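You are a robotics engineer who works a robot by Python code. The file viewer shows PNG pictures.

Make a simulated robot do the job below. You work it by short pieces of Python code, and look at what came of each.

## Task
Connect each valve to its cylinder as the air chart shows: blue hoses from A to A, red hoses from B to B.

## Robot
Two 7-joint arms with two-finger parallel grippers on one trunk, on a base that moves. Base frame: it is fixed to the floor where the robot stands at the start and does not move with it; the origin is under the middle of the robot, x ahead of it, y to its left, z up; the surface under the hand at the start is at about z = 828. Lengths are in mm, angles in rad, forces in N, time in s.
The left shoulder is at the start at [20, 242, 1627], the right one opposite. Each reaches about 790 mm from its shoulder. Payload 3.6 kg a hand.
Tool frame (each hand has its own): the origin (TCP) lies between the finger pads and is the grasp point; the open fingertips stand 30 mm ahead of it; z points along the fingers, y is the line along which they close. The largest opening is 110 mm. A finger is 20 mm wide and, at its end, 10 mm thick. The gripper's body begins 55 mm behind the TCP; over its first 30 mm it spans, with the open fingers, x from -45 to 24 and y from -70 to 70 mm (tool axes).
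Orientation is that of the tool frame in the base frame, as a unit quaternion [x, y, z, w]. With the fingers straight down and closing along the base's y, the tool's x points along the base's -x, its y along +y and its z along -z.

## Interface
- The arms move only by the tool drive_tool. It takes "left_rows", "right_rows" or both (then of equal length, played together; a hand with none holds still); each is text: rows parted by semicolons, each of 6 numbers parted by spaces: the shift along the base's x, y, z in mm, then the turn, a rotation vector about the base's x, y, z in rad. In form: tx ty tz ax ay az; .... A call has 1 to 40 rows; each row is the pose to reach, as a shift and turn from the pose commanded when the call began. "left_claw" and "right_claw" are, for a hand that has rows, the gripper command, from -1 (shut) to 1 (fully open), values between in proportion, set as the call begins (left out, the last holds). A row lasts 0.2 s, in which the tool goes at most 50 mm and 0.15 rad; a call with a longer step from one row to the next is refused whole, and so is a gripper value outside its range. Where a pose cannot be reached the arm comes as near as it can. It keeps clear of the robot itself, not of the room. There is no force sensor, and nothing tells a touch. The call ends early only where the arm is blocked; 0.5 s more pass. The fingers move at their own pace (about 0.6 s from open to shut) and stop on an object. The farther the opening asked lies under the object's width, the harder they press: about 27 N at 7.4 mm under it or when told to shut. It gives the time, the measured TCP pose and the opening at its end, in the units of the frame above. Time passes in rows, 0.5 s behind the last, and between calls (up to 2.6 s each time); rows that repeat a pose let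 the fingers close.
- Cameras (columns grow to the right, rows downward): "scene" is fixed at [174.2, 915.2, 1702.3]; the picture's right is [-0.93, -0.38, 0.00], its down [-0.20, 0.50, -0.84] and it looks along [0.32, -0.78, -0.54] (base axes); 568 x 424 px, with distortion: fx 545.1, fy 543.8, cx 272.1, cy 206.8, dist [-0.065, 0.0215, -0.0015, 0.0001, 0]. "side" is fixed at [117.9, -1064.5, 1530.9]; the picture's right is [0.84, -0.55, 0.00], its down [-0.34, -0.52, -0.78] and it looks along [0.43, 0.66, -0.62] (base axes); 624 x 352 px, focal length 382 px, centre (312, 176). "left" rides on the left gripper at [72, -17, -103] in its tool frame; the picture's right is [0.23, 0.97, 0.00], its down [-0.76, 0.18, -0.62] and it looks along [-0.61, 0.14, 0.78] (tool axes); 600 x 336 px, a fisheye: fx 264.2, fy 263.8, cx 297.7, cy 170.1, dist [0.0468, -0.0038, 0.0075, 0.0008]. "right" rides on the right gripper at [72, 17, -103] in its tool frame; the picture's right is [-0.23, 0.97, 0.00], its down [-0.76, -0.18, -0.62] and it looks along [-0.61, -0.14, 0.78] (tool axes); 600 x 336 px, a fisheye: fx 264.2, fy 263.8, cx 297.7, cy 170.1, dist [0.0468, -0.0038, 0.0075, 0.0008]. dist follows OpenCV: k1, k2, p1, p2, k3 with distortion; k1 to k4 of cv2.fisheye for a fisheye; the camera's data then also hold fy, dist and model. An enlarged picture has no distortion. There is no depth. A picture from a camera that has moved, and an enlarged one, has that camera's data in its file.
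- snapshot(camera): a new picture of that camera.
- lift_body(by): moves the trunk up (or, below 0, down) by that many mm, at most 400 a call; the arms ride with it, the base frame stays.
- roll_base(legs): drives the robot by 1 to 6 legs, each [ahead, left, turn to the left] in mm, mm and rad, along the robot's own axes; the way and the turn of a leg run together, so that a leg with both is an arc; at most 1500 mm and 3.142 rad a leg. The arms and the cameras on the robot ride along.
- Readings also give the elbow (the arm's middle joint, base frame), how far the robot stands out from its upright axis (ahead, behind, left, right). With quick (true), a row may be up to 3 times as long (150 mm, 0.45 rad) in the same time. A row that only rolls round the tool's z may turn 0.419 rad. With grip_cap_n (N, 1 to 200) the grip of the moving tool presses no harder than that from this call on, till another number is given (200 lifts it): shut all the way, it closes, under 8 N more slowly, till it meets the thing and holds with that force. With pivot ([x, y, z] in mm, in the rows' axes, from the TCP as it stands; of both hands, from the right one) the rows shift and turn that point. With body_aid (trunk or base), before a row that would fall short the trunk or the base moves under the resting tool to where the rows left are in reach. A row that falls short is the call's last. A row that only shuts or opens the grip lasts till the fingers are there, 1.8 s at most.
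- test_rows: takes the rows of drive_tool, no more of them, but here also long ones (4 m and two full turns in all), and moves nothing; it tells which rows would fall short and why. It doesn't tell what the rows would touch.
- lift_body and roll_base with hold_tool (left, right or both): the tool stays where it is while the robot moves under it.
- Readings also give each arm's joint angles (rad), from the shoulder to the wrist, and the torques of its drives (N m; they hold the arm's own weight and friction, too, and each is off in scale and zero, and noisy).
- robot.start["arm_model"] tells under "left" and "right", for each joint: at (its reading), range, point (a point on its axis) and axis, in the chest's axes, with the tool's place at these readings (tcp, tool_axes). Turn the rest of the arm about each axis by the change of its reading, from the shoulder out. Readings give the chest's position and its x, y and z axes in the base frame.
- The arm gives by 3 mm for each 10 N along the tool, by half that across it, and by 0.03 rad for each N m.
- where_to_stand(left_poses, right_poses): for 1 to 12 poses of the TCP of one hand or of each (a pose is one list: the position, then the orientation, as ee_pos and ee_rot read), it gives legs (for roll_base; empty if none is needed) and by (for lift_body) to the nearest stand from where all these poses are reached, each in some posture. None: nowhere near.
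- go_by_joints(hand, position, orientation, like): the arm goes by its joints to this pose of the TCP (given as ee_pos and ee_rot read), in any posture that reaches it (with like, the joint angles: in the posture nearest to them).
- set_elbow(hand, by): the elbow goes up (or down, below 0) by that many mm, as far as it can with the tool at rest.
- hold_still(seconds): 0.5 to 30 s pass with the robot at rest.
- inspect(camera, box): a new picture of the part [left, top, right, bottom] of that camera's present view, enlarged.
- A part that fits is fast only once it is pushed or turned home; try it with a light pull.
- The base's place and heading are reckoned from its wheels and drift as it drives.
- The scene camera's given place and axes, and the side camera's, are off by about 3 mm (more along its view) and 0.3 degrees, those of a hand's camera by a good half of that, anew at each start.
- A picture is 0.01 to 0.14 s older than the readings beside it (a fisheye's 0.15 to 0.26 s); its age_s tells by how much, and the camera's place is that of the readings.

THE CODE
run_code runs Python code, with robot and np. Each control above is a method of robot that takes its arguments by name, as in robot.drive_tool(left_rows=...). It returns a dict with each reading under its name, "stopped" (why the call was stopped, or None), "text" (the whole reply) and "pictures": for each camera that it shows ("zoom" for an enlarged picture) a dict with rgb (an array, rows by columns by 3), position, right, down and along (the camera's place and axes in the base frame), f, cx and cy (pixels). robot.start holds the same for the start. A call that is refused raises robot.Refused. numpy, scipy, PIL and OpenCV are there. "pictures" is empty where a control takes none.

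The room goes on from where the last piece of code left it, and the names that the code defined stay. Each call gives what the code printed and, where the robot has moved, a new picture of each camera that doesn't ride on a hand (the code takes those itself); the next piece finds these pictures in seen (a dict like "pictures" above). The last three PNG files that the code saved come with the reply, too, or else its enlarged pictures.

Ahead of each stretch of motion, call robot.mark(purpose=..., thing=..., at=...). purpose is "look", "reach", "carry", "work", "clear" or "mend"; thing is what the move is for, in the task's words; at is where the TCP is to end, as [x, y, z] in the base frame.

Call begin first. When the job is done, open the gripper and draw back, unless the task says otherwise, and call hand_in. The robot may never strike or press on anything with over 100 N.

Request:
begin()

```text
The code runs in /workdir/runs/start0.
time_s: 0.0
left_ee_pos: [347.0, -28.7, 1198.8]
left_ee_rot: [0.0, 1.0, 0.0, 0.0]
left_grip_width: 109.9
left_joint angles: [0.367, -0.133, -0.791, 1.459, 0.997, -2.274, 1.649]
left_joint torques: [8.75, -6.56, 0.17, 6.27, -0.03, -0.02, 0.15]
left_elbow: [147.3, 182.9, 1349.5]
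right_ee_pos: [376.2, -427.9, 1163.3]
right_ee_rot: [0.0, 1.0, 0.0, 0.0]
right_grip_width: 109.8
right_joint angles: [0.49, 1.021, -0.935, 1.463, 1.497, -1.405, 0.759]
right_joint torques: [11.25, 11.97, 4.08, 2.92, 0.06, -0.01, 0.05]
right_elbow: [119.4, -494.9, 1475.1]
trunk travel left (down, up): [-740.0, 23.0]
robot x, y, heading: [-0.6, 1.3, 0.001]
stands out: [435.0, 270.0, 301.0, 567.0]
chest position: [-0.1, -1.0, 1627.0]
chest axes: [[1.0, 0.0, -0.0003], [0.0, 1.0, 0.0002], [0.0003, -0.0002, 1.0]]
at 0 s; pictures: scene, side
```

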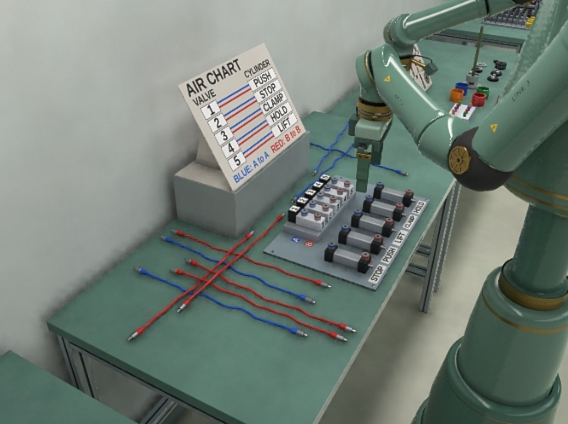

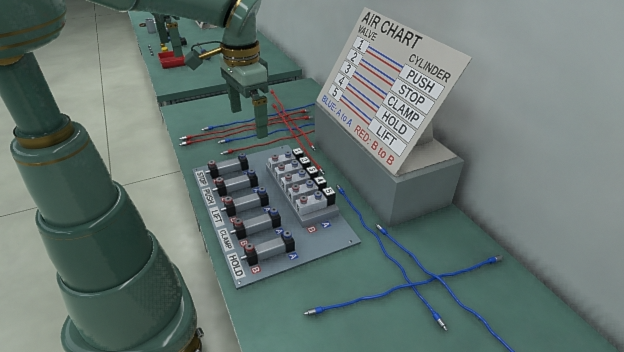

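```python
import json
print(robot.start.keys())
print(json.dumps(robot.start['arm_model'],default=str)[:3000])
from PIL import Image
def save(p,name):
    Image.fromarray(np.asarray(p['rgb']).astype(np.uint8)).save(name)
r=robot.inspect(camera='scene',box=[170,30,320,200]); save(r['pictures']['zoom'],'a.png')
print({k:v for k,v in r['pictures']['zoom'].items() if k!='rgb'}, r['pictures']['zoom']['rgb'].shape)
r=robot.inspect(camera='side',box=[180,130,370,300]); save(r['pictures']['zoom'],'b.png')
r=robot.inspect(camera='scene',box=[255,160,440,300]); save(r['pictures']['zoom'],'c.png')
```

```text
dict_keys(['stopped', 'text', 'time_s', 'left_ee_pos', 'left_ee_rot', 'left_grip_width', 'left_joint angles', 'left_joint torques', 'left_elbow', 'right_ee_pos', 'right_ee_rot', 'right_grip_width', 'right_joint angles', 'right_joint torques', 'right_elbow', 'trunk travel left (down, up)', 'robot x, y, heading', 'stands out', 'chest position', 'chest axes', 'pictures', 'arm_model'])
{"left": {"at": [0.366, -0.13352, -0.78976, 1.45927, 0.99693, -2.27486, 1.64986], "range": [[-1.15192, 2.96706], [-0.40143, 2.56563], [-2.56563, 2.56563], [0.03491, 2.51327], [-2.86234, 2.86234], [-2.86234, 2.86234], [-3.00197, 3.00197]], "point": [[19.5, 174.0, 0.2], [19.5, 242.1, 0.2], [52.7, 229.6, -86.4], [148.4, 180.0, -278.6], [217.5, 112.6, -284.8], [346.5, -27.3, -238.7], [346.5, -27.3, -293.7]], "axis": [[0.0, -1.0, 0.0002], [0.9337, 0.0001, 0.3582], [-0.355, 0.1333, 0.9253], [-0.6966, -0.6978, -0.1668], [-0.6591, 0.7143, -0.2355], [-0.8633, 0.0686, 0.5], [-0.0001, 0.0003, 1.0]], "slides": [false, false, false, false, false, false, false], "tcp": [346.5, -27.4, -428.7], "tool_axes": [[-1.0, -0.0001, -0.0001], [-0.0001, 1.0, -0.0003], [0.0001, -0.0003, -1.0]]}, "right": {"at": [0.49009, 1.02084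, -0.93602, 1.46293, 1.49714, -1.40516, 0.76009], "range": [[-1.15192, 2.96706], [-0.40143, 2.56563], [-2.56563, 2.56563], [0.03491, 2.51327], [-2.86234, 2.86234], [-2.86234, 2.86234], [-3.00197, 3.00197]], "point": [[19.5, -173.3, 0.3], [19.5, -241.3, 0.3], [42.6, -321.2, -42.8], [121.0, -495.1, -153.0], [205.5, -491.0, -199.8], [375.4, -427.1, -273.1], [375.4, -427.1, -328.1]], "axis": [[0.0, -1.0, 0.0002], [-0.8821, -0.0001, -0.471], [0.2462, -0.8527, -0.4608], [0.4722, -0.3097, 0.8253], [0.868, 0.3266, -0.3741], [0.5969, -0.6275, -0.4998], [-0.0002, -0.0007, -1.0]], "slides": [false, false, false, false, false, false, false], "tcp": [375.4, -427.2, -463.1], "tool_axes": [[-1.0, -0.0007, 0.0002], [-0.0007, 1.0, -0.0007], [-0.0002, -0.0007, -1.0]]}}
{'position': array([ 174.2,  915.2, 1702.3]), 'right': array([-0.9266, -0.3761,  0.    ]), 'down': array([-0.2034,  0.501 , -0.8412]), 'along': array([ 0.3164, -0.7794, -0.5407]), 'f': 1336.6, 'cx': 350.9, 'cy': 437.7, 'age_s': 0.067} (421, 568, 3)
at 0 s; pictures: a.png, b.png, c.png
```

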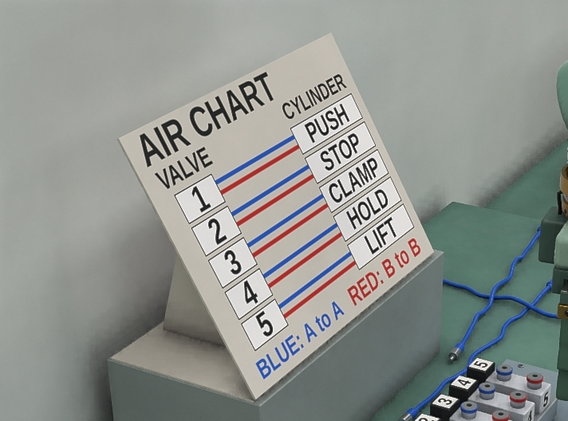

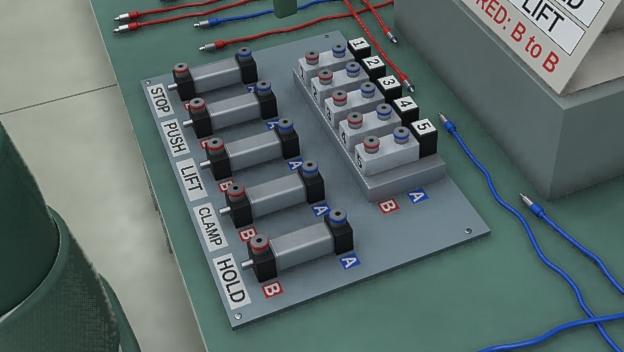

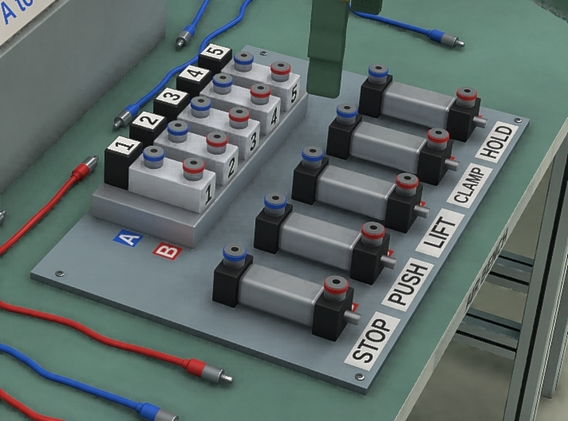

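```python
r=robot.inspect(camera='side',box=[300,0,490,180]); save(r['pictures']['zoom'],'a.png')
r=robot.inspect(camera='scene',box=[115,195,365,355]); save(r['pictures']['zoom'],'b.png')
r=robot.inspect(camera='side',box=[290,170,530,352]); save(r['pictures']['zoom'],'c.png')
```

```text
at 0 s; pictures: a.png, b.png, c.png
```

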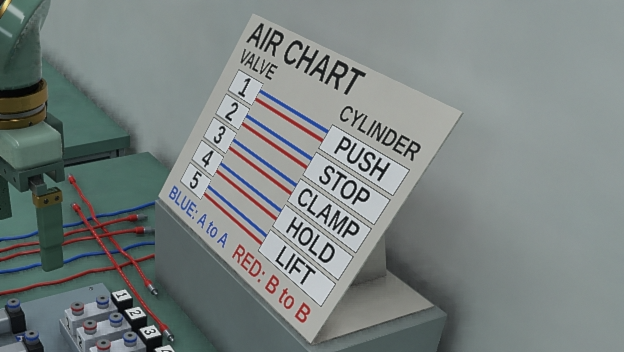

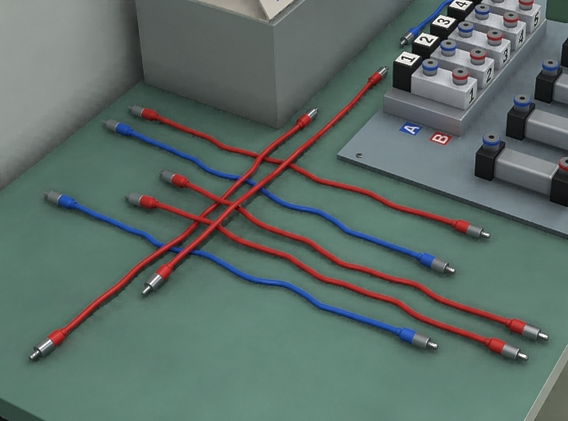

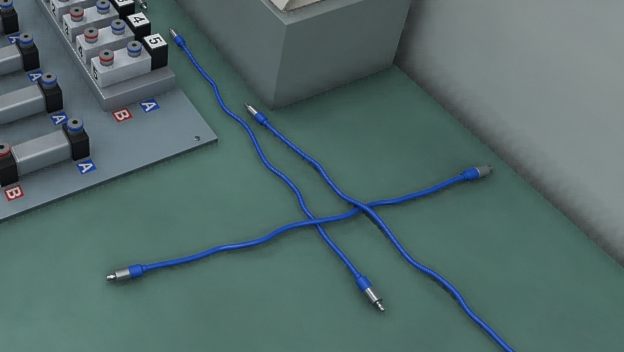

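```python
r=robot.snapshot(camera='left'); pl=r['pictures']['left']; save(pl,'a.png'); print({k:v for k,v in pl.items() if k!='rgb'})
r=robot.snapshot(camera='right'); pr=r['pictures']['right']; save(pr,'b.png'); print({k:v for k,v in pr.items() if k!='rgb'})
r=robot.inspect(camera='scene',box=[280,100,440,200]); save(r['pictures']['zoom'],'c.png')
print({k:v for k,v in robot.start['pictures']['scene'].items() if k!='rgb'})
print({k:v for k,v in robot.start['pictures']['side'].items() if k!='rgb'})
```

```text
{'position': array([ 275. ,  -45.8, 1301.4]), 'right': array([-2.252e-01,  9.743e-01,  2.000e-04]), 'down': array([0.7628, 0.1762, 0.6222]), 'along': array([ 0.6062,  0.1403, -0.7828]), 'f': 264.2, 'cx': 297.7, 'cy': 170.1, 'fy': 263.8, 'dist': array([ 0.0468, -0.0038,  0.0075,  0.0008]), 'model': 'fisheye', 'age_s': 0.233}
{'position': array([ 304.4, -410.4, 1266.8]), 'right': array([2.264e-01, 9.740e-01, 1.000e-04]), 'down': array([ 0.7628, -0.1774,  0.6219]), 'along': array([ 0.6057, -0.1408, -0.7831]), 'f': 264.2, 'cx': 297.7, 'cy': 170.1, 'fy': 263.8, 'dist': array([ 0.0468, -0.0038,  0.0075,  0.0008]), 'model': 'fisheye', 'age_s': 0.179}
{'position': array([ 174.2,  915.2, 1702.3]), 'right': array([-0.9266, -0.3761,  0.    ]), 'down': array([-0.2034,  0.501 , -0.8412]), 'along': array([ 0.3164, -0.7794, -0.5407]), 'f': 545.1, 'cx': 272.1, 'cy': 206.8, 'fy': 543.8, 'dist': array([-0.065 ,  0.0215, -0.0015,  0.0001,  0.    ]), 'model': 'radial', 'age_s': 0.067}
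{'position': array([  117.9, -1064.5,  1530.9]), 'right': array([ 0.8383, -0.5452,  0.    ]), 'down': array([-0.3381, -0.52  , -0.7844]), 'along': array([ 0.4276,  0.6576, -0.6202]), 'f': 382.1, 'cx': 312.0, 'cy': 176.0, 'age_s': 0.058}
at 0 s; pictures: a.png, b.png, c.png
```

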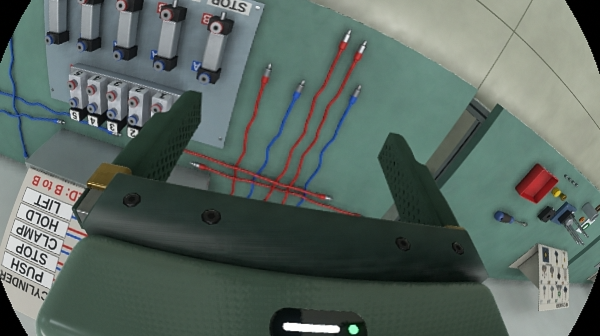

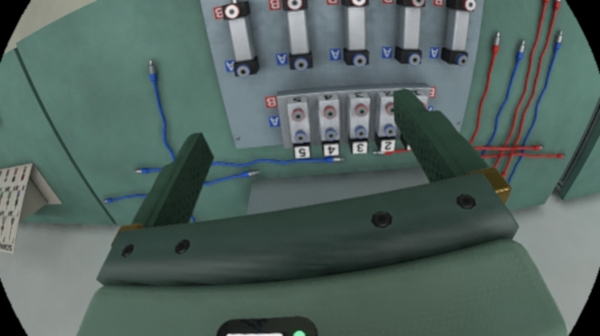

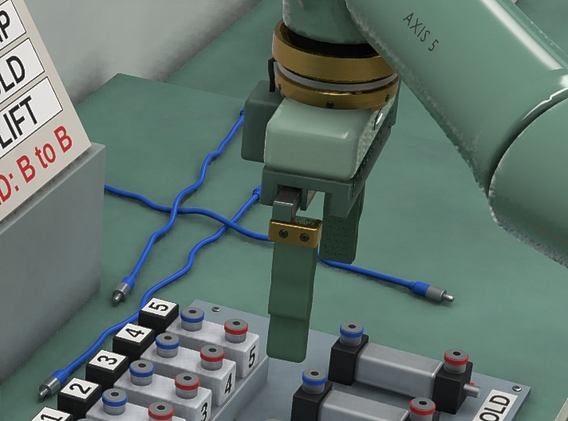

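```python
import cv2, pickle
from scipy.spatial.transform import Rotation as Rot
from scipy.optimize import least_squares
from PIL import ImageDraw
np.set_printoptions(precision=2,suppress=True,linewidth=150)
def camR(p):
    M=np.array([p['right'],p['down'],p['along']],float)
    U,S,Vt=np.linalg.svd(M); return U@Vt
def proj(p,P):
    P=np.atleast_2d(np.asarray(P,float)); Q=(P-p['position'])@camR(p).T
    x=Q[:,0]/Q[:,2]; y=Q[:,1]/Q[:,2]; fy=p.get('fy',p['f']); m=p.get('model')
    if m=='fisheye':
        rr=np.hypot(Q[:,0],Q[:,1]); th=np.arctan2(rr,Q[:,2]); k=p['dist']
        td=th*(1+k[0]*th**2+k[1]*th**4+k[2]*th**6+k[3]*th**8)
        x=Q[:,0]/np.maximum(rr,1e-9)*td; y=Q[:,1]/np.maximum(rr,1e-9)*td
    elif m=='radial':
        k1,k2,p1,p2,k3=p['dist']; r2=x*x+y*y; c=1+k1*r2+k2*r2**2+k3*r2**3
        x,y=x*c+2*p1*x*y+p2*(r2+2*x*x), y*c+p1*(r2+2*y*y)+2*p2*x*y
    return np.stack([p['f']*x+p['cx'],fy*y+p['cy']],1)
def ray(p,uv):
    u,v=uv; fy=p.get('fy',p['f']); x=(u-p['cx'])/p['f']; y=(v-p['cy'])/fy; m=p.get('model')
    if m=='fisheye':
        td=np.hypot(x,y); th=td; k=p['dist']
        for _ in range(30): th=td/(1+k[0]*th**2+k[1]*th**4+k[2]*th**6+k[3]*th**8)
        d=np.array([x/max(td,1e-9)*np.sin(th),y/max(td,1e-9)*np.sin(th),np.cos(th)])
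    elif m=='radial':
        k1,k2,p1,p2,k3=p['dist']; x0,y0=x,y
        for _ in range(30):
            r2=x*x+y*y; c=1+k1*r2+k2*r2**2+k3*r2**3
            x,y=(x0-2*p1*x*y-p2*(r2+2*x*x))/c,(y0-p1*(r2+2*y*y)-2*p2*x*y)/c
        d=np.array([x,y,1.])
    else: d=np.array([x,y,1.])
    d=camR(p).T@d; return d/np.linalg.norm(d)
def onz(p,uv,z):
    d=ray(p,uv); return p['position']+d*(z-p['position'][2])/d[2]
def tri(obs):
    A=np.zeros((3,3)); b=np.zeros(3)
    for p,uv in obs:
        d=ray(p,uv); M=np.eye(3)-np.outer(d,d); A+=M; b+=M@p['position']
    P=np.linalg.solve(A,b)
    res=[np.linalg.norm(np.cross(P-p['position'],ray(p,uv))) for p,uv in obs]
    return P,np.array(res)
PICS={}
def zoom(cam,box,name=None):
    r=robot.inspect(camera=cam,box=[int(round(b)) for b in box]); p=r['pictures']['zoom']; p['cam']=cam
    p['read']={k:v for k,v in r.items() if k not in('pictures','text')}
    if name: PICS[name]=p; save(p,name+'.png')
    return p
def snap(cam,name=None):
    r=robot.snapshot(camera=cam); p=r['pictures'][cam]; p['cam']=cam
    p['read']={k:v for k,v in r.items() if k not in('pictures','text')}
    if name: PICS[name]=p; save(p,name+'.png')
    return p
z=zoom('right',[205,0,485,165],'r0_board'); print({k:v for k,v in z.items() if k!='rgb'})
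z=zoom('left',[30,0,270,150],'l0_board'); print(z['f'],z['rgb'].shape)
z=zoom('left',[240,20,400,120],'l0_plugs'); print(z['f'],z['rgb'].shape)
```

```text
{'position': array([ 304.4, -410.4, 1266.8]), 'right': array([0.23, 0.97, 0.  ]), 'down': array([ 0.76, -0.18,  0.62]), 'along': array([ 0.61, -0.14, -0.78]), 'f': 432.3, 'cx': 179.8, 'cy': 495.0, 'age_s': 0.179, 'cam': 'right', 'read': {'stopped': None, '1.64 times; it has an f, cx and cy of its own': ''}}
290.2 (600, 600, 3)
864.3 (600, 600, 3)
at 0 s; pictures: r0_board.png, l0_board.png, l0_plugs.png
```

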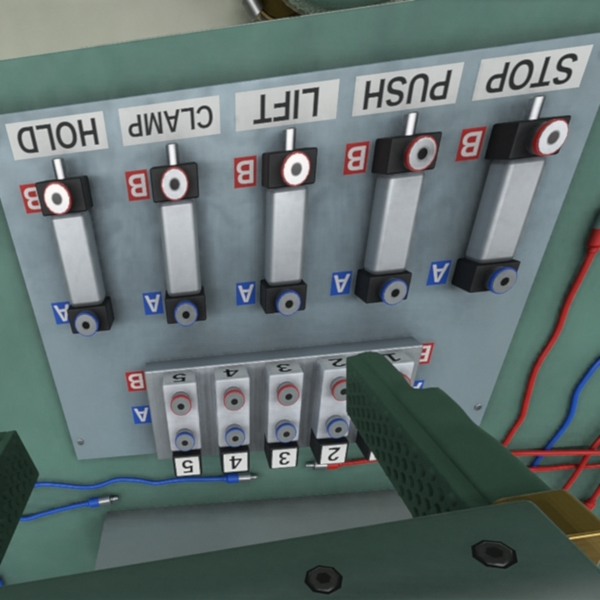

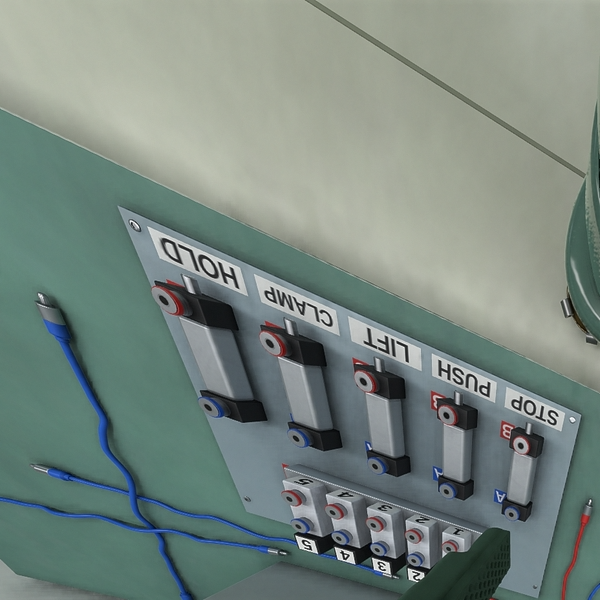

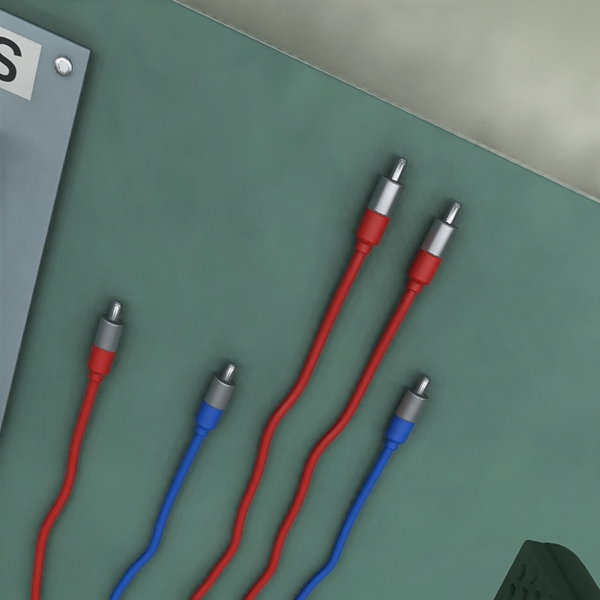

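```python
np.set_printoptions(precision=3,suppress=True,linewidth=150)
R0=PICS['r0_board']; L0=PICS['l0_board']
obsR={'HOLD_B':(57,199),'CLAMP_B':(174,183),'LIFT_B':(296,167),'PUSH_B':(423,153),'STOP_B':(554,136),'HOLD_A':(86,324),'CLAMP_A':(186,314),'LIFT_A':(289,302),'PUSH_A':(395,292),'STOP_A':(503,280),'5B':(181,405),'4B':(234,401),'3B':(287,396),'5A':(185,440),'4A':(235,437),'3A':(286,433),'2A':(337,428)}
obsL={'HOLD_B':(165,299),'CLAMP_B':(272,343),'LIFT_B':(365,381),'PUSH_B':(447,415),'STOP_B':(521,446),'HOLD_A':(209,407),'CLAMP_A':(297,439),'LIFT_A':(376,467),'PUSH_A':(447,491),'STOP_A':(511,514),'5B':(290,498),'4B':(334,511),'3B':(375,523),'5A':(299,526),'4A':(340,538),'3A':(378,549),'2A':(414,560)}
P0={}
for k in obsR:
    P,res=tri([(R0,obsR[k]),(L0,obsL[k])]); P0[k]=P; print(k,P,res)
for uv in [(402,160),(457,203),(116,301),(233,364),(425,378)]:
    print(onz(PICS['l0_plugs'],uv,834))
```

```text
HOLD_B [ 309.003 -506.813  873.494] [1.624 1.624]
CLAMP_B [ 320.364 -418.686  873.713] [0.689 0.689]
LIFT_B [ 331.59  -330.682  875.362] [0.215 0.215]
PUSH_B [ 343.569 -243.557  878.161] [0.358 0.358]
STOP_B [ 355.094 -157.077  879.507] [0.53 0.53]
HOLD_A [ 400.059 -517.633  875.327] [1.258 1.258]
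CLAMP_A [ 412.102 -430.081  876.274] [0.661 0.661]
LIFT_A [ 423.041 -342.589  876.961] [0.15 0.15]
PUSH_A [ 434.051 -255.824  877.666] [0.711 0.711]
STOP_A [ 445.133 -170.16   878.427] [0.054 0.054]
5B [ 484.11  -451.358  896.828] [1.558 1.558]
4B [ 491.394 -402.395  895.202] [2.215 2.215]
3B [ 497.982 -353.61   893.681] [2.507 2.507]
5A [ 522.834 -456.018  897.134] [0.707 0.707]
4A [ 530.601 -407.252  896.151] [1.264 1.264]
3A [ 536.662 -357.957  896.829] [1.559 1.559]
2A [ 542.926 -309.243  896.991] [0.916 0.916]
[318.903  56.438 834.   ]
[329.994  88.86  834.   ]
[411.943 -64.71  834.   ]
[429.86    1.949 834.   ]
[413.686 105.775 834.   ]
at 0 s; pictures: none, as the robot has not moved
```

```python
def ortho(p,z,xr=(250,900),yr=(-1000,450),s=1.0):
    # picture: up = +x, left = +y
    xs=np.arange(xr[1],xr[0],-1/s); ys=np.arange(yr[1],yr[0],-1/s)
    X,Y=np.meshgrid(xs,ys,indexing='ij'); P=np.stack([X.ravel(),Y.ravel(),np.full(X.size,z)],1)
    uv=proj(p,P).astype(np.float32)
    if p.get('model')!='fisheye':
        Q=(P-p['position'])@camR(p).T; uv[Q[:,2]<=1]=-10
    return cv2.remap(np.asarray(p['rgb']).astype(np.uint8),uv[:,0].reshape(X.shape),uv[:,1].reshape(X.shape),cv2.INTER_CUBIC)
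def grid(im,xr,yr,s,step=100):
    I=Image.fromarray(im); d=ImageDraw.Draw(I)
    for x in range(int(np.ceil(xr[0]/step))*step,int(xr[1]),step):
        v=(xr[1]-x)*s; d.line([(0,v),(I.width,v)],fill=(255,255,0),width=1); d.text((2,v),str(x),fill=(255,255,255))
    for y in range(int(np.ceil(yr[0]/step))*step,int(yr[1]),step):
        u=(yr[1]-y)*s; d.line([(u,0),(u,I.height)],fill=(255,255,0),width=1); d.text((u+2,2),str(y),fill=(255,255,255))
    return I
sc=zoom('scene',[110,190,370,360],'sc_hoses'); sd=zoom('side',[290,160,624,352],'sd_hoses')
xr=(250,950)
grid(ortho(sc,833,xr,(-400,450),1.2),xr,(-400,450),1.2).save('a.png')
grid(ortho(sd,833,xr,(-1050,-300),1.2),xr,(-1050,-300),1.2).save('b.png')
z=zoom('left',[320,20,376,76],'l0_plug6')
print(z['f'])
```

```text
2178.2
at 0 s; pictures: a.png, b.png, l0_plug6.png
```

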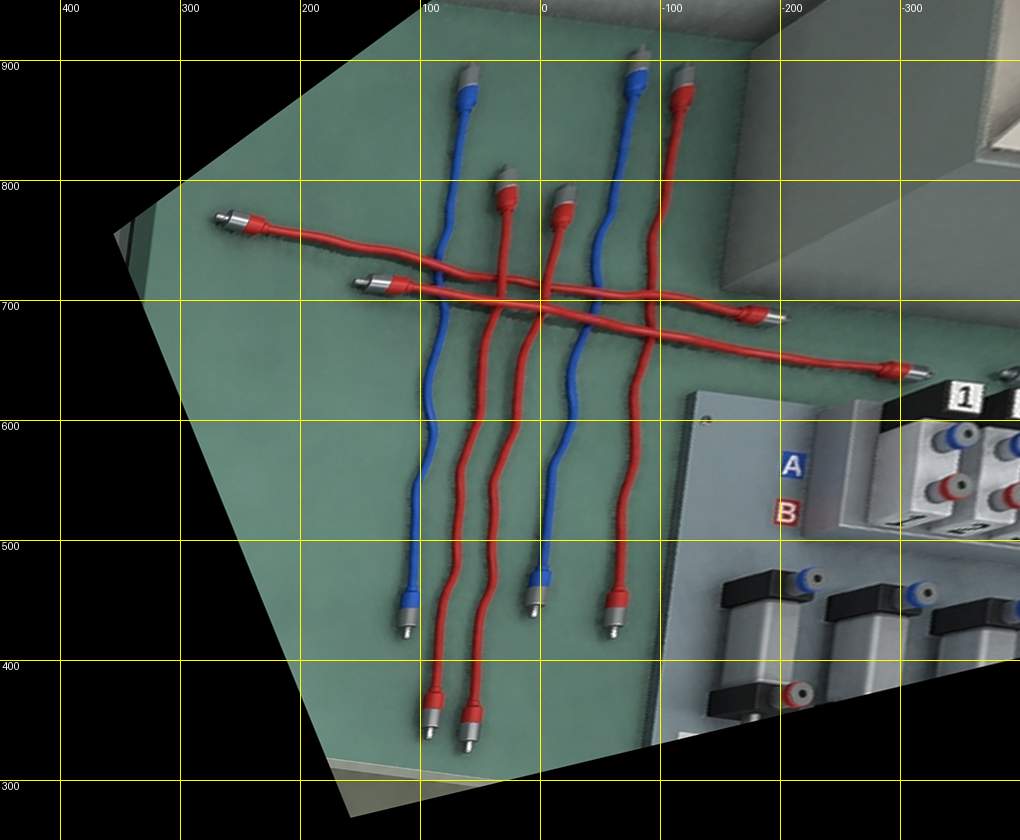

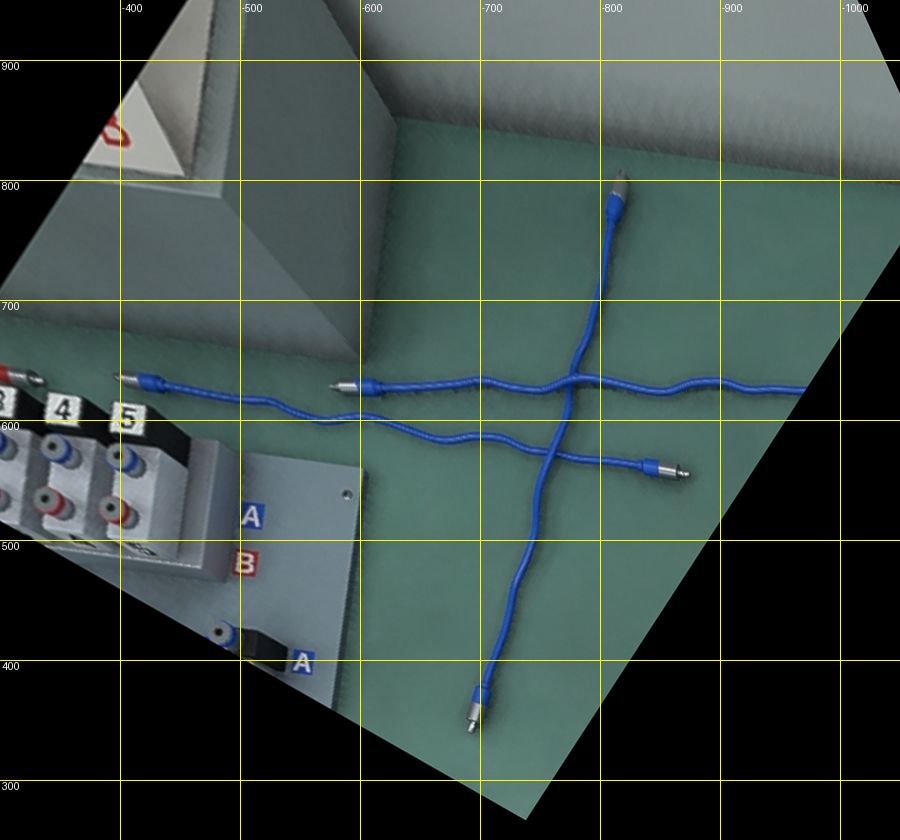

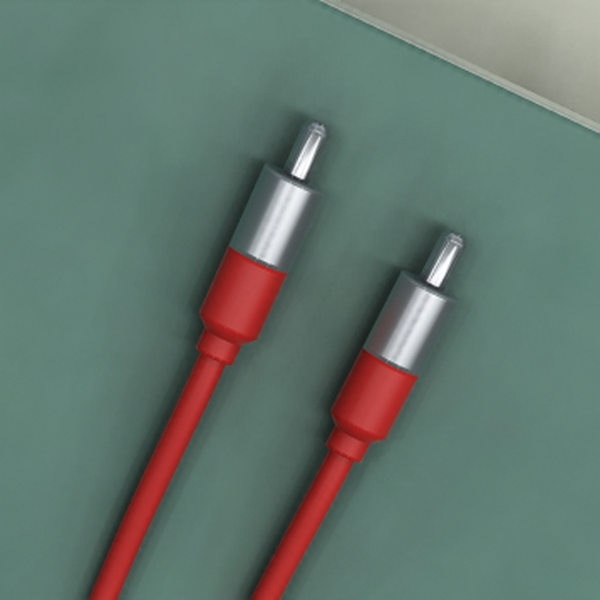

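```python
z=PICS['l0_plug6']
xr=(305,395); yr=(30,110)
grid(ortho(z,835.5,xr,yr,8),xr,yr,8,10).save('a.png')
z=zoom('right',[275,0,321,46],'r0_sock6'); print(z['f'])
z=zoom('scene',[315,225,410,296],'sc_sock6'); print(z['f'])
```

```text
2238.3
3198.1
at 0 s; pictures: a.png, r0_sock6.png, sc_sock6.png
```

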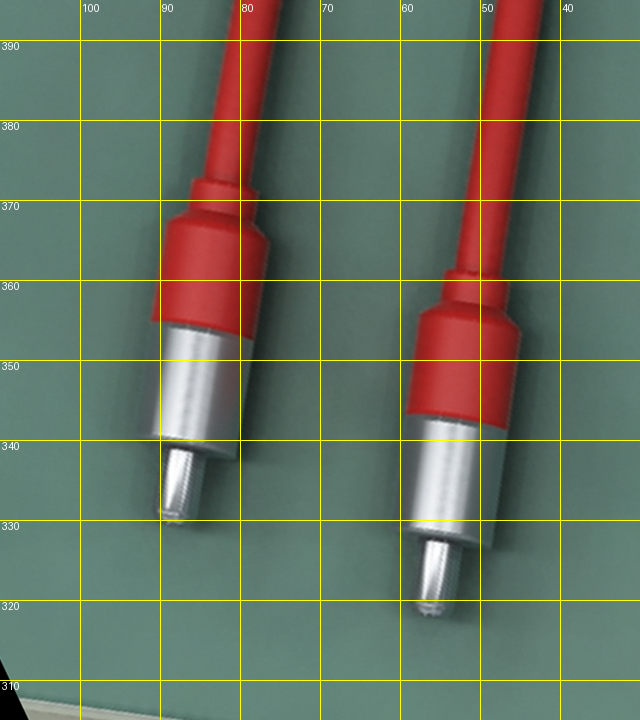

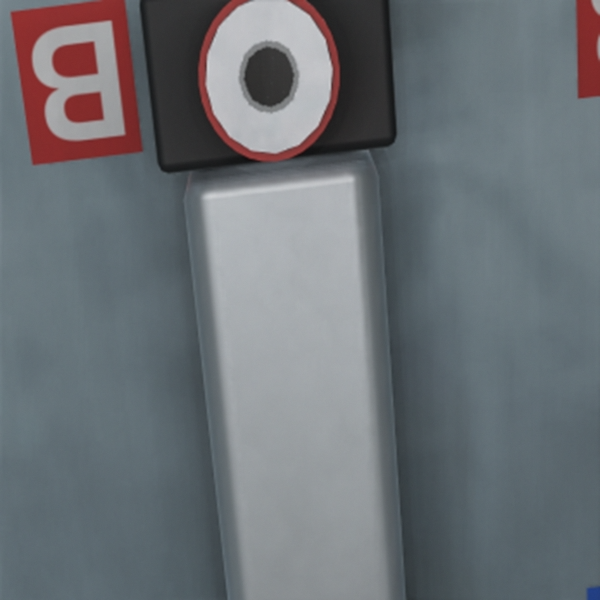

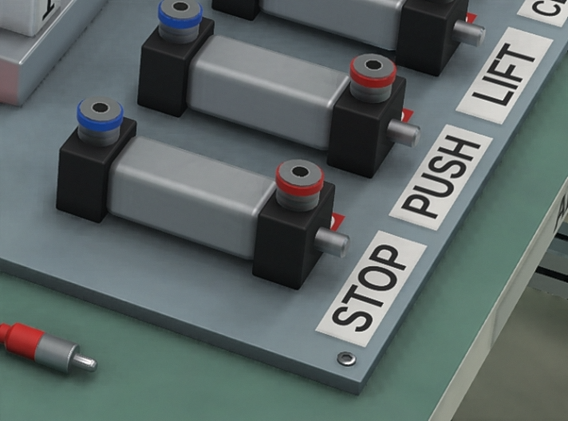

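```python
z=zoom('scene',[175,235,270,306],'sc_cross')
z=zoom('scene',[300,180,568,424],'sc_base')
z=zoom('side',[0,100,300,352],'sd_base')
```

```text
at 0 s; pictures: sc_cross.png, sc_base.png, sd_base.png
```

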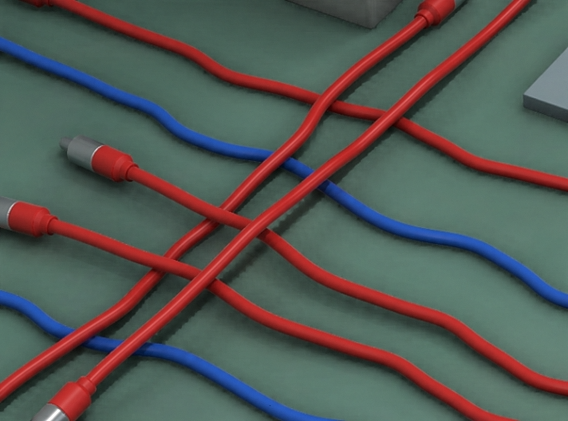

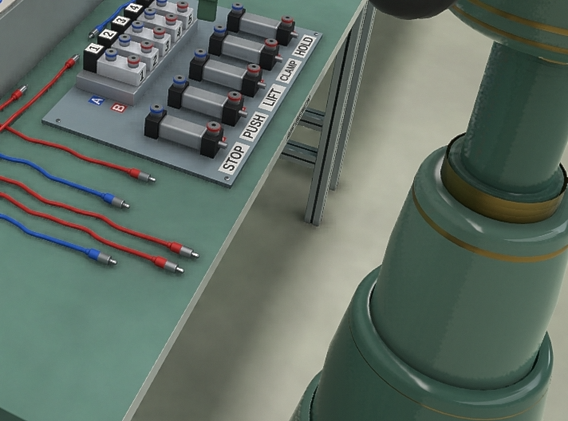

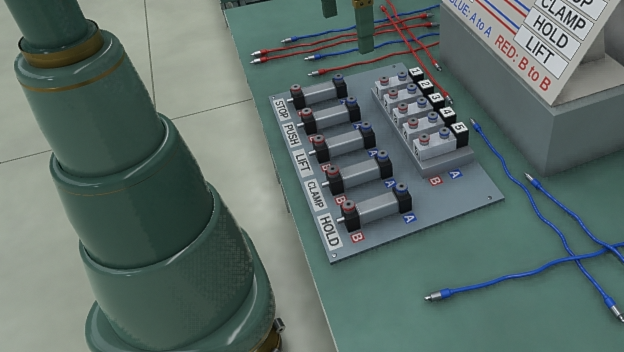

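```python
S=robot.start['pictures']['scene']; D=robot.start['pictures']['side']
print('table corners scene',[onz(S,uv,828).round() for uv in [(48,322),(310,420),(355,355),(412,255),(454,178),(315,111),(175,215)]])
print('table side',[onz(D,uv,828).round() for uv in [(160,106),(187,190),(240,348),(305,78),(455,205),(620,345)]])
# stand
print('stand bottom scene',[onz(S,uv,828).round() for uv in [(236,240),(178,221)]],' side',[onz(D,uv,828).round() for uv in [(389,226),(453,204)]])
print('stand top FL',tri([(S,(235,193)),(D,(315,103))]),'FR',tri([(S,(310,131)),(D,(396,179))]))
print('chart TL',tri([(S,(178,84)),(D,(364,8))]),'TR',tri([(S,(264,43)),(D,(472,57))]))
def axdist(p,uv):
    d=ray(p,uv); o=p['position']; t=-(o[0]*d[0]+o[1]*d[1])/(d[0]**2+d[1]**2); P=o+t*d; return np.hypot(P[0],P[1]).round(),P[2].round()
for uv in [(213,40),(250,50),(20,65),(40,155),(52,170),(80,250),(88,300),(107,60),(145,75),(175,135),(207,190),(240,255),(272,290)]:
    print(uv,axdist(PICS['sd_base'],uv))
for uv in [(490,60),(465,150),(420,170),(372,290),(352,300),(320,380)]:
    print(uv,axdist(PICS['sc_base'],uv))
z=zoom('scene',[380,0,568,300],'a'); z=zoom('side',[0,0,290,160],'b')
```

```text
table corners scene [array([972., 292., 828.]), array([345., 308., 828.]), array([309., 123., 828.]), array([ 258., -266.,  828.]), array([ 202., -728.,  828.]), array([  796., -1085.,   828.]), array([ 930., -198.,  828.])]
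table side [array([348., 366., 828.]), array([ 271., -180.,  828.]), array([ 203., -684.,  828.]), array([955., 279., 828.]), array([ 858., -636.,  828.]), array([  811., -1073.,   828.])]
stand bottom scene [array([ 714., -154.,  828.]), array([ 906., -174.,  828.])]  side [array([ 655., -598.,  828.]), array([ 857., -631.,  828.])]
stand top FL (array([ 715.199, -164.879,  969.516]), array([1.361, 1.361])) FR (array([ 657.279, -591.196,  974.691]), array([1.175, 1.175]))
chart TL (array([ 867.88 , -184.169, 1234.836]), array([2.858, 2.858])) TR (array([ 814.959, -598.227, 1234.33 ]), array([0.117, 0.117]))
(213, 40) (np.float64(250.0), np.float64(962.0))
(250, 50) (np.float64(315.0), np.float64(931.0))
(20, 65) (np.float64(70.0), np.float64(1006.0))
(40, 155) (np.float64(115.0), np.float64(822.0))
(52, 170) (np.float64(112.0), np.float64(778.0))
(80, 250) (np.float64(146.0), np.float64(560.0))
(88, 300) (np.float64(186.0), np.float64(419.0))
(107, 60) (np.float64(57.0), np.float64(963.0))
(145, 75) (np.float64(108.0), np.float64(910.0))
(175, 135) (np.float64(118.0), np.float64(744.0))
(207, 190) (np.float64(138.0), np.float64(556.0))
(240, 255) (np.float64(156.0), np.float64(284.0))
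(272, 290) (np.float64(206.0), np.float64(87.0))
(490, 60) (np.float64(52.0), np.float64(1164.0))
(465, 150) (np.float64(49.0), np.float64(1042.0))
(420, 170) (np.float64(89.0), np.float64(999.0))
(372, 290) (np.float64(106.0), np.float64(790.0))
(352, 300) (np.float64(126.0), np.float64(764.0))
(320, 380) (np.float64(141.0), np.float64(593.0))
at 0 s; pictures: a.png, b.png
```

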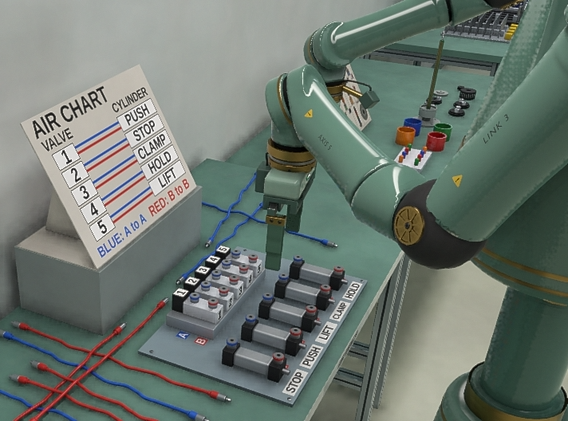

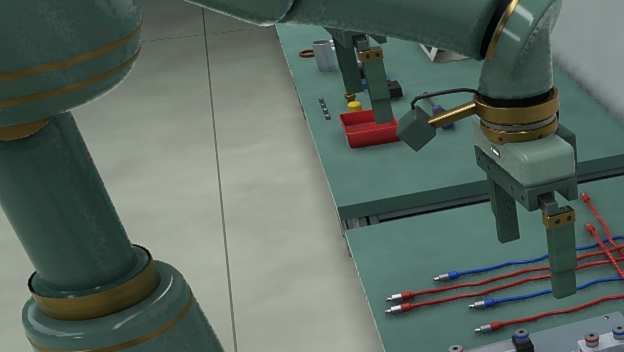

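```python
z=zoom('side',[190,55,294,145],'sd_grip'); print(z['f'])
z=zoom('scene',[325,115,420,200],'sc_grip'); print(z['f'])
z=zoom('left',[365,120,465,220],'l0_fing')
```

```text
1494.4
2677.3
at 0 s; pictures: sd_grip.png, sc_grip.png, l0_fing.png
```

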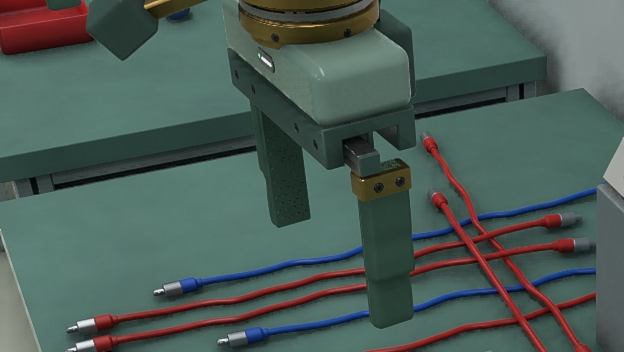

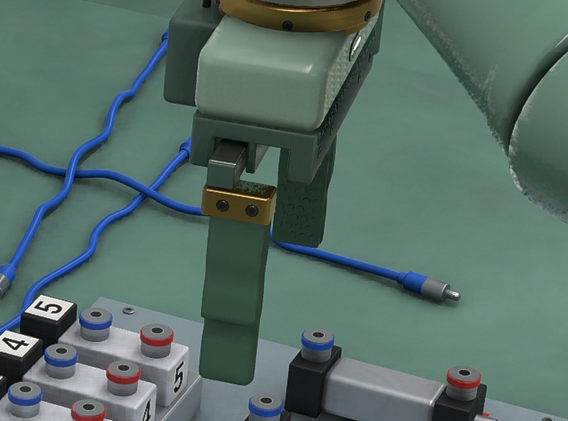

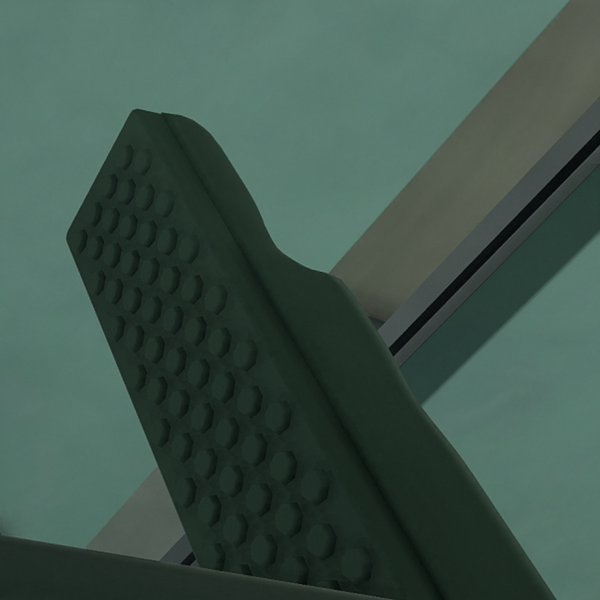

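```python
AM=robot.start['arm_model']
ST={k:v for k,v in robot.start.items() if k not in('pictures','arm_model','text')}
def upd(r):
    for k,v in r.items():
        if k not in('pictures','text'): ST[k]=v
    return r
def pose(h): return np.array(ST[h+'_ee_pos'],float),Rot.from_quat(ST[h+'_ee_rot']).as_matrix()
def rod(a,t):
    K=np.array([[0,-a[2],a[1]],[a[2],0,-a[0]],[-a[1],a[0],0]]); return np.eye(3)+np.sin(t)*K+(1-np.cos(t))*K@K
ARM={h:dict(at=np.array(AM[h]['at']),rng=np.array(AM[h]['range']),pt=np.array(AM[h]['point']),ax=np.array([np.array(a)/np.linalg.norm(a) for a in AM[h]['axis']]),tcp=np.array(AM[h]['tcp']),R=np.array(AM[h]['tool_axes']).T) for h in('left','right')}
def fk(h,q,full=False):
    A=ARM[h]; R=np.eye(3); t=np.zeros(3); pts=[];axs=[]
    for i in range(7):
        pts.append(R@A['pt'][i]+t); axs.append(R@A['ax'][i])
        Ri=rod(A['ax'][i],q[i]-A['at'][i]); ti=A['pt'][i]-Ri@A['pt'][i]
        t=R@ti+t; R=R@Ri
    p=R@A['tcp']+t; Rt=R@A['R']
    return (p,Rt,np.array(pts),np.array(axs)) if full else (p,Rt)
def rv(R): return cv2.Rodrigues(np.ascontiguousarray(R))[0].ravel()
def ik(h,p,R,q0,it=60,marg=0.03):
    A=ARM[h]; q=np.array(q0,float); lo=A['rng'][:,0]+marg; hi=A['rng'][:,1]-marg
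    for i in range(it):
        pc,Rc,pts,axs=fk(h,q,True); e=np.r_[p-pc,200*rv(R@Rc.T)]
        if np.linalg.norm(e)<0.2: break
        J=np.r_[np.cross(axs,pc-pts).T,200*axs.T]
        for _ in range(3):
            dq=J.T@np.linalg.solve(J@J.T+100*np.eye(6),e)
            b=((q<=lo+1e-6)&(dq<0))|((q>=hi-1e-6)&(dq>0))
            if not b.any(): break
            J[:,b]=0
        m=np.abs(dq).max()
        if m>0.4: dq*=0.4/m
        q=np.clip(q+dq,lo,hi)
    return q,np.linalg.norm(e)
def Rz(a): return rod([0,0,1],a)
def toolR(az,tilt):
    # fingers lean toward azimuth az by tilt (rad) from straight down; camera side (+x) toward az
    d=np.array([np.cos(az),np.sin(az),0]); Z=np.array([0,0,1.])
    z=np.sin(tilt)*d-np.cos(tilt)*Z; x=np.cos(tilt)*d+np.sin(tilt)*Z
    return np.stack([x,np.cross(z,x),z],1)
print(toolR(np.pi,0))
for h in('left','right'):
    p,R,pts,axs=fk(h,ST[h+'_joint angles'],True); print(h,p+ST['chest position'],pts[3]+ST['chest position'],np.linalg.norm(pts[3]-pts[1]),np.linalg.norm(pts[5]-pts[3]))
p,R=pose('left'); z=PICS['l0_fing']
print(proj(z,[p+R@np.array(c) for c in [(10,55,30),(-10,55,30)]]))
print(robot.start['text'][:200]); print(robot.start['left_ee_rot'],robot.start['left_ee_pos'])
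```

```text
[[-1.  0. -0.]
 [ 0.  1.  0.]
 [ 0.  0. -1.]]
left [ 346.601  -28.43  1198.355] [ 148.565  179.134 1348.493] 313.3704875634167 289.49768519131595
right [ 375.59  -428.323 1164.165] [ 120.881 -496.138 1474.051] 313.3968485597751 289.42593254986264
[[143.347 109.229]
 [ 72.532 243.345]]
time_s: 0.0
left_ee_pos: [347.0, -28.7, 1198.8]
left_ee_rot: [0.0, 1.0, 0.0, 0.0]
left_grip_width: 109.9
left_joint angles: [0.367, -0.133, -0.791, 1.459, 0.997, -2.274, 1.649]
left_joint torques: [8.
[0.0, 1.0, 0.0, 0.0] [347.0, -28.7, 1198.8]
at 0 s; pictures: none, as the robot has not moved
```

```python
for uv in [(143,10),(140,50),(120,80),(70,110)]: print(uv,axdist(PICS['b'],uv))
for uv in [(470,270),(500,300),(505,100),(520,60),(540,10)]: print(uv,axdist(PICS['a'],uv))
P=np.array([712,135,835.])
def zoomat(cam,P,half,name,base=None):
    b=base if base is not None else snap(cam)
    u,v=proj(b,P)[0]; H,W=b['rgb'].shape[:2]
    hx=half; hy=half if cam in('left','right') else half*H/W
    u=np.clip(u,hx,W-hx); v=np.clip(v,hy,H-hy)
    return zoom(cam,[u-hx,v-hy,u+hx,v+hy],name)
z=zoomat('scene',P,47,'s1');z=zoomat('side',P,52,'s2');z=zoomat('right',P,25,'s3')
```

```text
(143, 10) (np.float64(153.0), np.float64(1302.0))
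(140, 50) (np.float64(136.0), np.float64(1263.0))
(120, 80) (np.float64(108.0), np.float64(1236.0))
(70, 110) (np.float64(53.0), np.float64(1214.0))
(470, 270) (np.float64(102.0), np.float64(1201.0))
(500, 300) (np.float64(58.0), np.float64(1166.0))
(505, 100) (np.float64(113.0), np.float64(1425.0))
(520, 60) (np.float64(109.0), np.float64(1471.0))
(540, 10) (np.float64(102.0), np.float64(1524.0))
at 0 s; pictures: s1.png, s2.png, s3.png
```

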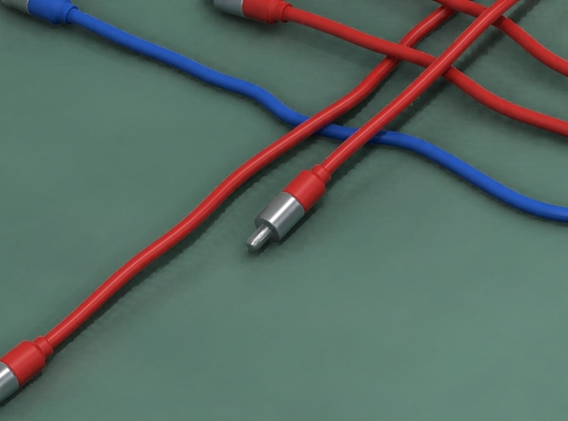

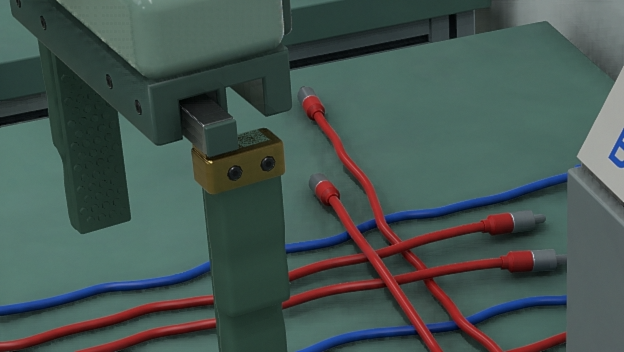

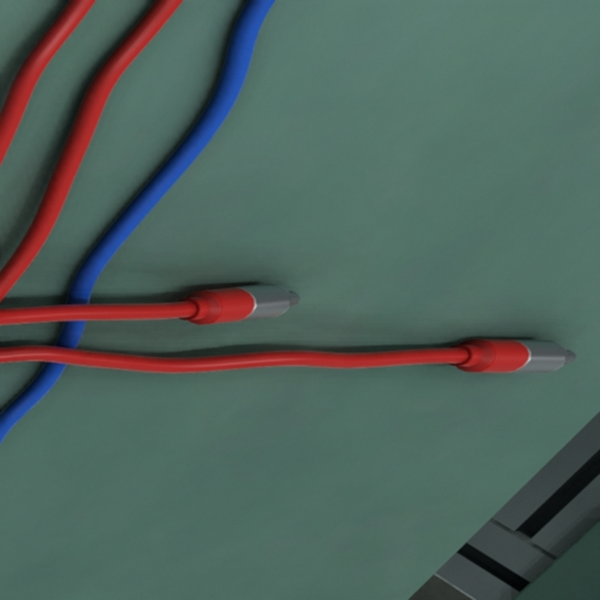

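```python
s1,s2,s3=PICS['s1'],PICS['s2'],PICS['s3']
for a,b,c in [((252,247),(296,297),None),((293,201),(245,303),(323,188)),((324,171),(190,311),(334,200))]:
    print(tri([(s1,a),(s3,b)]), tri([(s1,a),(s2,c)]) if c else '', onz(s1,a,834.5),onz(s3,b,834.5))
print('R4',tri([(s1,(8,372)),(s3,(520,356))]),tri([(s1,(45,346)),(s3,(462,357))]))
U=np.array([0.9916,-0.129,0]);V=np.array([0.129,0.9916,0]);O=np.array([331.6,-330.7,0]);HB=np.arctan2(U[1],U[0])
def uvw(u,v,z=0): return O+u*U+v*V+np.array([0,0,z])
def touv(P): P=np.asarray(P,float); return np.array([(P-O)@U,(P-O)@V,P[2]])
print(HB,touv([0,0,0]))
rng=np.random.default_rng(0)
def iks(h,p,R,base,cz,n=25,seeds=None):
    Rb=Rz(base[2]); pl=Rb.T@(p-np.array([base[0],base[1],cz])); Rl=Rb.T@R; out=[]
    A=ARM[h]
    for i in range(n):
        q0=seeds[i] if seeds is not None and i<len(seeds) else rng.uniform(A['rng'][:,0],A['rng'][:,1])
        q,e=ik(h,pl,Rl,q0)
        if e<1:
            pts=fk(h,q,True)[2]; out.append((q,Rb@pts[3]+np.array([base[0],base[1],cz])))
    return out
Rp=toolR(np.radians(86),np.radians(48)); pp=np.array([711,105,862.])
print(robot.where_to_stand(left_poses=[list(pp)+list(Rot.from_matrix(Rp).as_quat())])['text'])
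for base,cz in [((110,-100,-0.13),1200),((110,-100,-0.5),1250),((100,-150,-0.7),1300),((100,-200,-0.7),1300)]:
    s=iks('left',pp,Rp,base,cz,12); print(base,cz,len(s))
    for q,e in s[:4]: print('   ',q,e.round())
```

```text
(array([715.263, 153.   , 828.93 ]), array([1.92, 1.92]))  [714.036 156.65  834.5  ] [707.478 144.603 834.5  ]
(array([709.86 , 129.582, 833.949]), array([2.356, 2.356])) (array([715.389, 124.667, 830.639]), array([0.626, 0.626])) [712.262 128.538 834.5  ] [706.17  127.419 834.5  ]
(array([707.69 , 110.082, 834.47 ]), array([1.59, 1.59])) (array([712.664, 105.397, 831.19 ]), array([0.943, 0.943])) [709.519 109.043 834.5  ] [705.52  109.089 834.5  ]
R4 (array([762.035, 246.69 , 832.963]), array([2.053, 2.053])) (array([759.198, 228.217, 830.493]), array([1.45, 1.45]))
-0.12936624039962588 [-371.475  285.146    0.   ]
legs: [[150.0, 0.0, 0.0], [0.0, 0.0, -0.262]]
by: -500.0
(110, -100, -0.13) 1200 0
(110, -100, -0.5) 1250 7
    [ 1.27   0.661 -1.995  1.077 -2.648  1.984  1.949] [ 542.  134. 1161.]
    [ 0.787  0.632 -0.999  1.076  1.364 -2.472  0.122] [ 497.  152. 1073.]
    [ 0.538  0.181  0.046  1.077  0.161 -2.319 -0.553] [ 431.   66. 1002.]
    [ 1.487  0.51  -2.536  1.077 -2.083  1.644  2.165] [ 553.   91. 1203.]
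(100, -150, -0.7) 1300 8
    [ 1.36   0.152  2.512  1.159 -0.316  0.71   1.991] [ 537. -118. 1213.]
    [ 0.967  1.001 -1.743  1.159 -2.721  1.836  2.05 ] [ 549.  111. 1187.]
    [ 1.364  0.158  2.523  1.16  -0.337  0.711  2.003] [ 538. -117. 1214.]
    [ 1.001  0.997 -1.801  1.159 -2.681  1.813  2.072] [ 551.  109. 1190.]
(100, -200, -0.7) 1300 4
    [ 1.156  0.065  2.124  1.182 -2.287 -0.692 -1.336] [ 512. -172. 1161.]
    [ 0.254  0.922 -0.529  1.181  2.784  2.113  1.544] [ 482.  108. 1113.]
    [0.593 0.013 1.199 1.181 1.378 1.388 0.969] [ 431. -122. 1048.]
    [ 0.683 -0.014  1.346  1.181  1.285  1.264  0.998] [ 441. -139. 1062.]
at 0 s; pictures: scene, side
```

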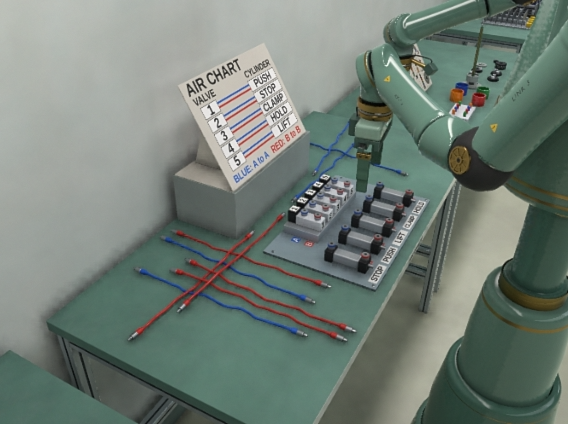

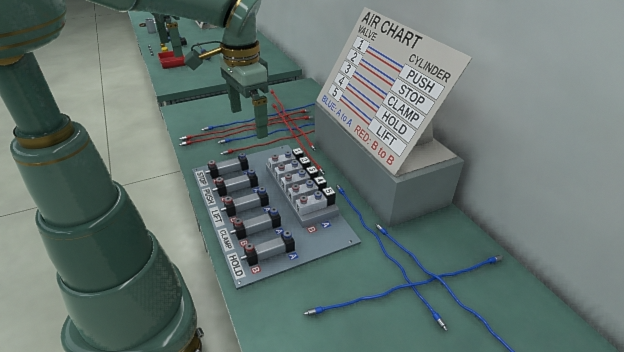

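```python
z1=zoom('scene',[335,80,430,151],'sc_g2'); z2=zoom('side',[180,10,300,110],'sd_g2')
p,R=pose('left')
def boxedges(lo,hi):
    E=[]
    for i in range(3):
        j,k=[a for a in range(3) if a!=i]
        for a in(lo[j],hi[j]):
            for b in(lo[k],hi[k]):
                s=np.zeros(3);e=np.zeros(3); s[i]=lo[i];e[i]=hi[i];s[j]=e[j]=a;s[k]=e[k]=b;E.append((s,e))
    return E
def overlay(z,segs,name,col=(255,255,0),sc=1.5):
    I=Image.fromarray(np.asarray(z['rgb']).astype(np.uint8)); I=I.resize((int(I.width*sc),int(I.height*sc)),Image.BICUBIC); d=ImageDraw.Draw(I)
    for s,e in segs:
        a=(proj(z,np.linspace(s,e,6))+0.5)*sc-0.5; d.line([tuple(x) for x in a],fill=col,width=1)
    I.save(name)
segs=[(p+R@s,p+R@e) for lo,hi in [((-24,-50,-75),(24,50,-55)),((-10,55,0),(10,65,30)),((-10,-65,0),(10,-55,30)),((-45,-20,-115),(-24,20,-75)),((57,-32,-118),(87,-2,-88))] for s,e in boxedges(lo,hi)]
overlay(z1,segs,'a.png'); overlay(z2,segs,'b.png'); overlay(PICS['sd_grip'],segs,'c.png')
```

```text
at 0 s; pictures: a.png, b.png, c.png
```

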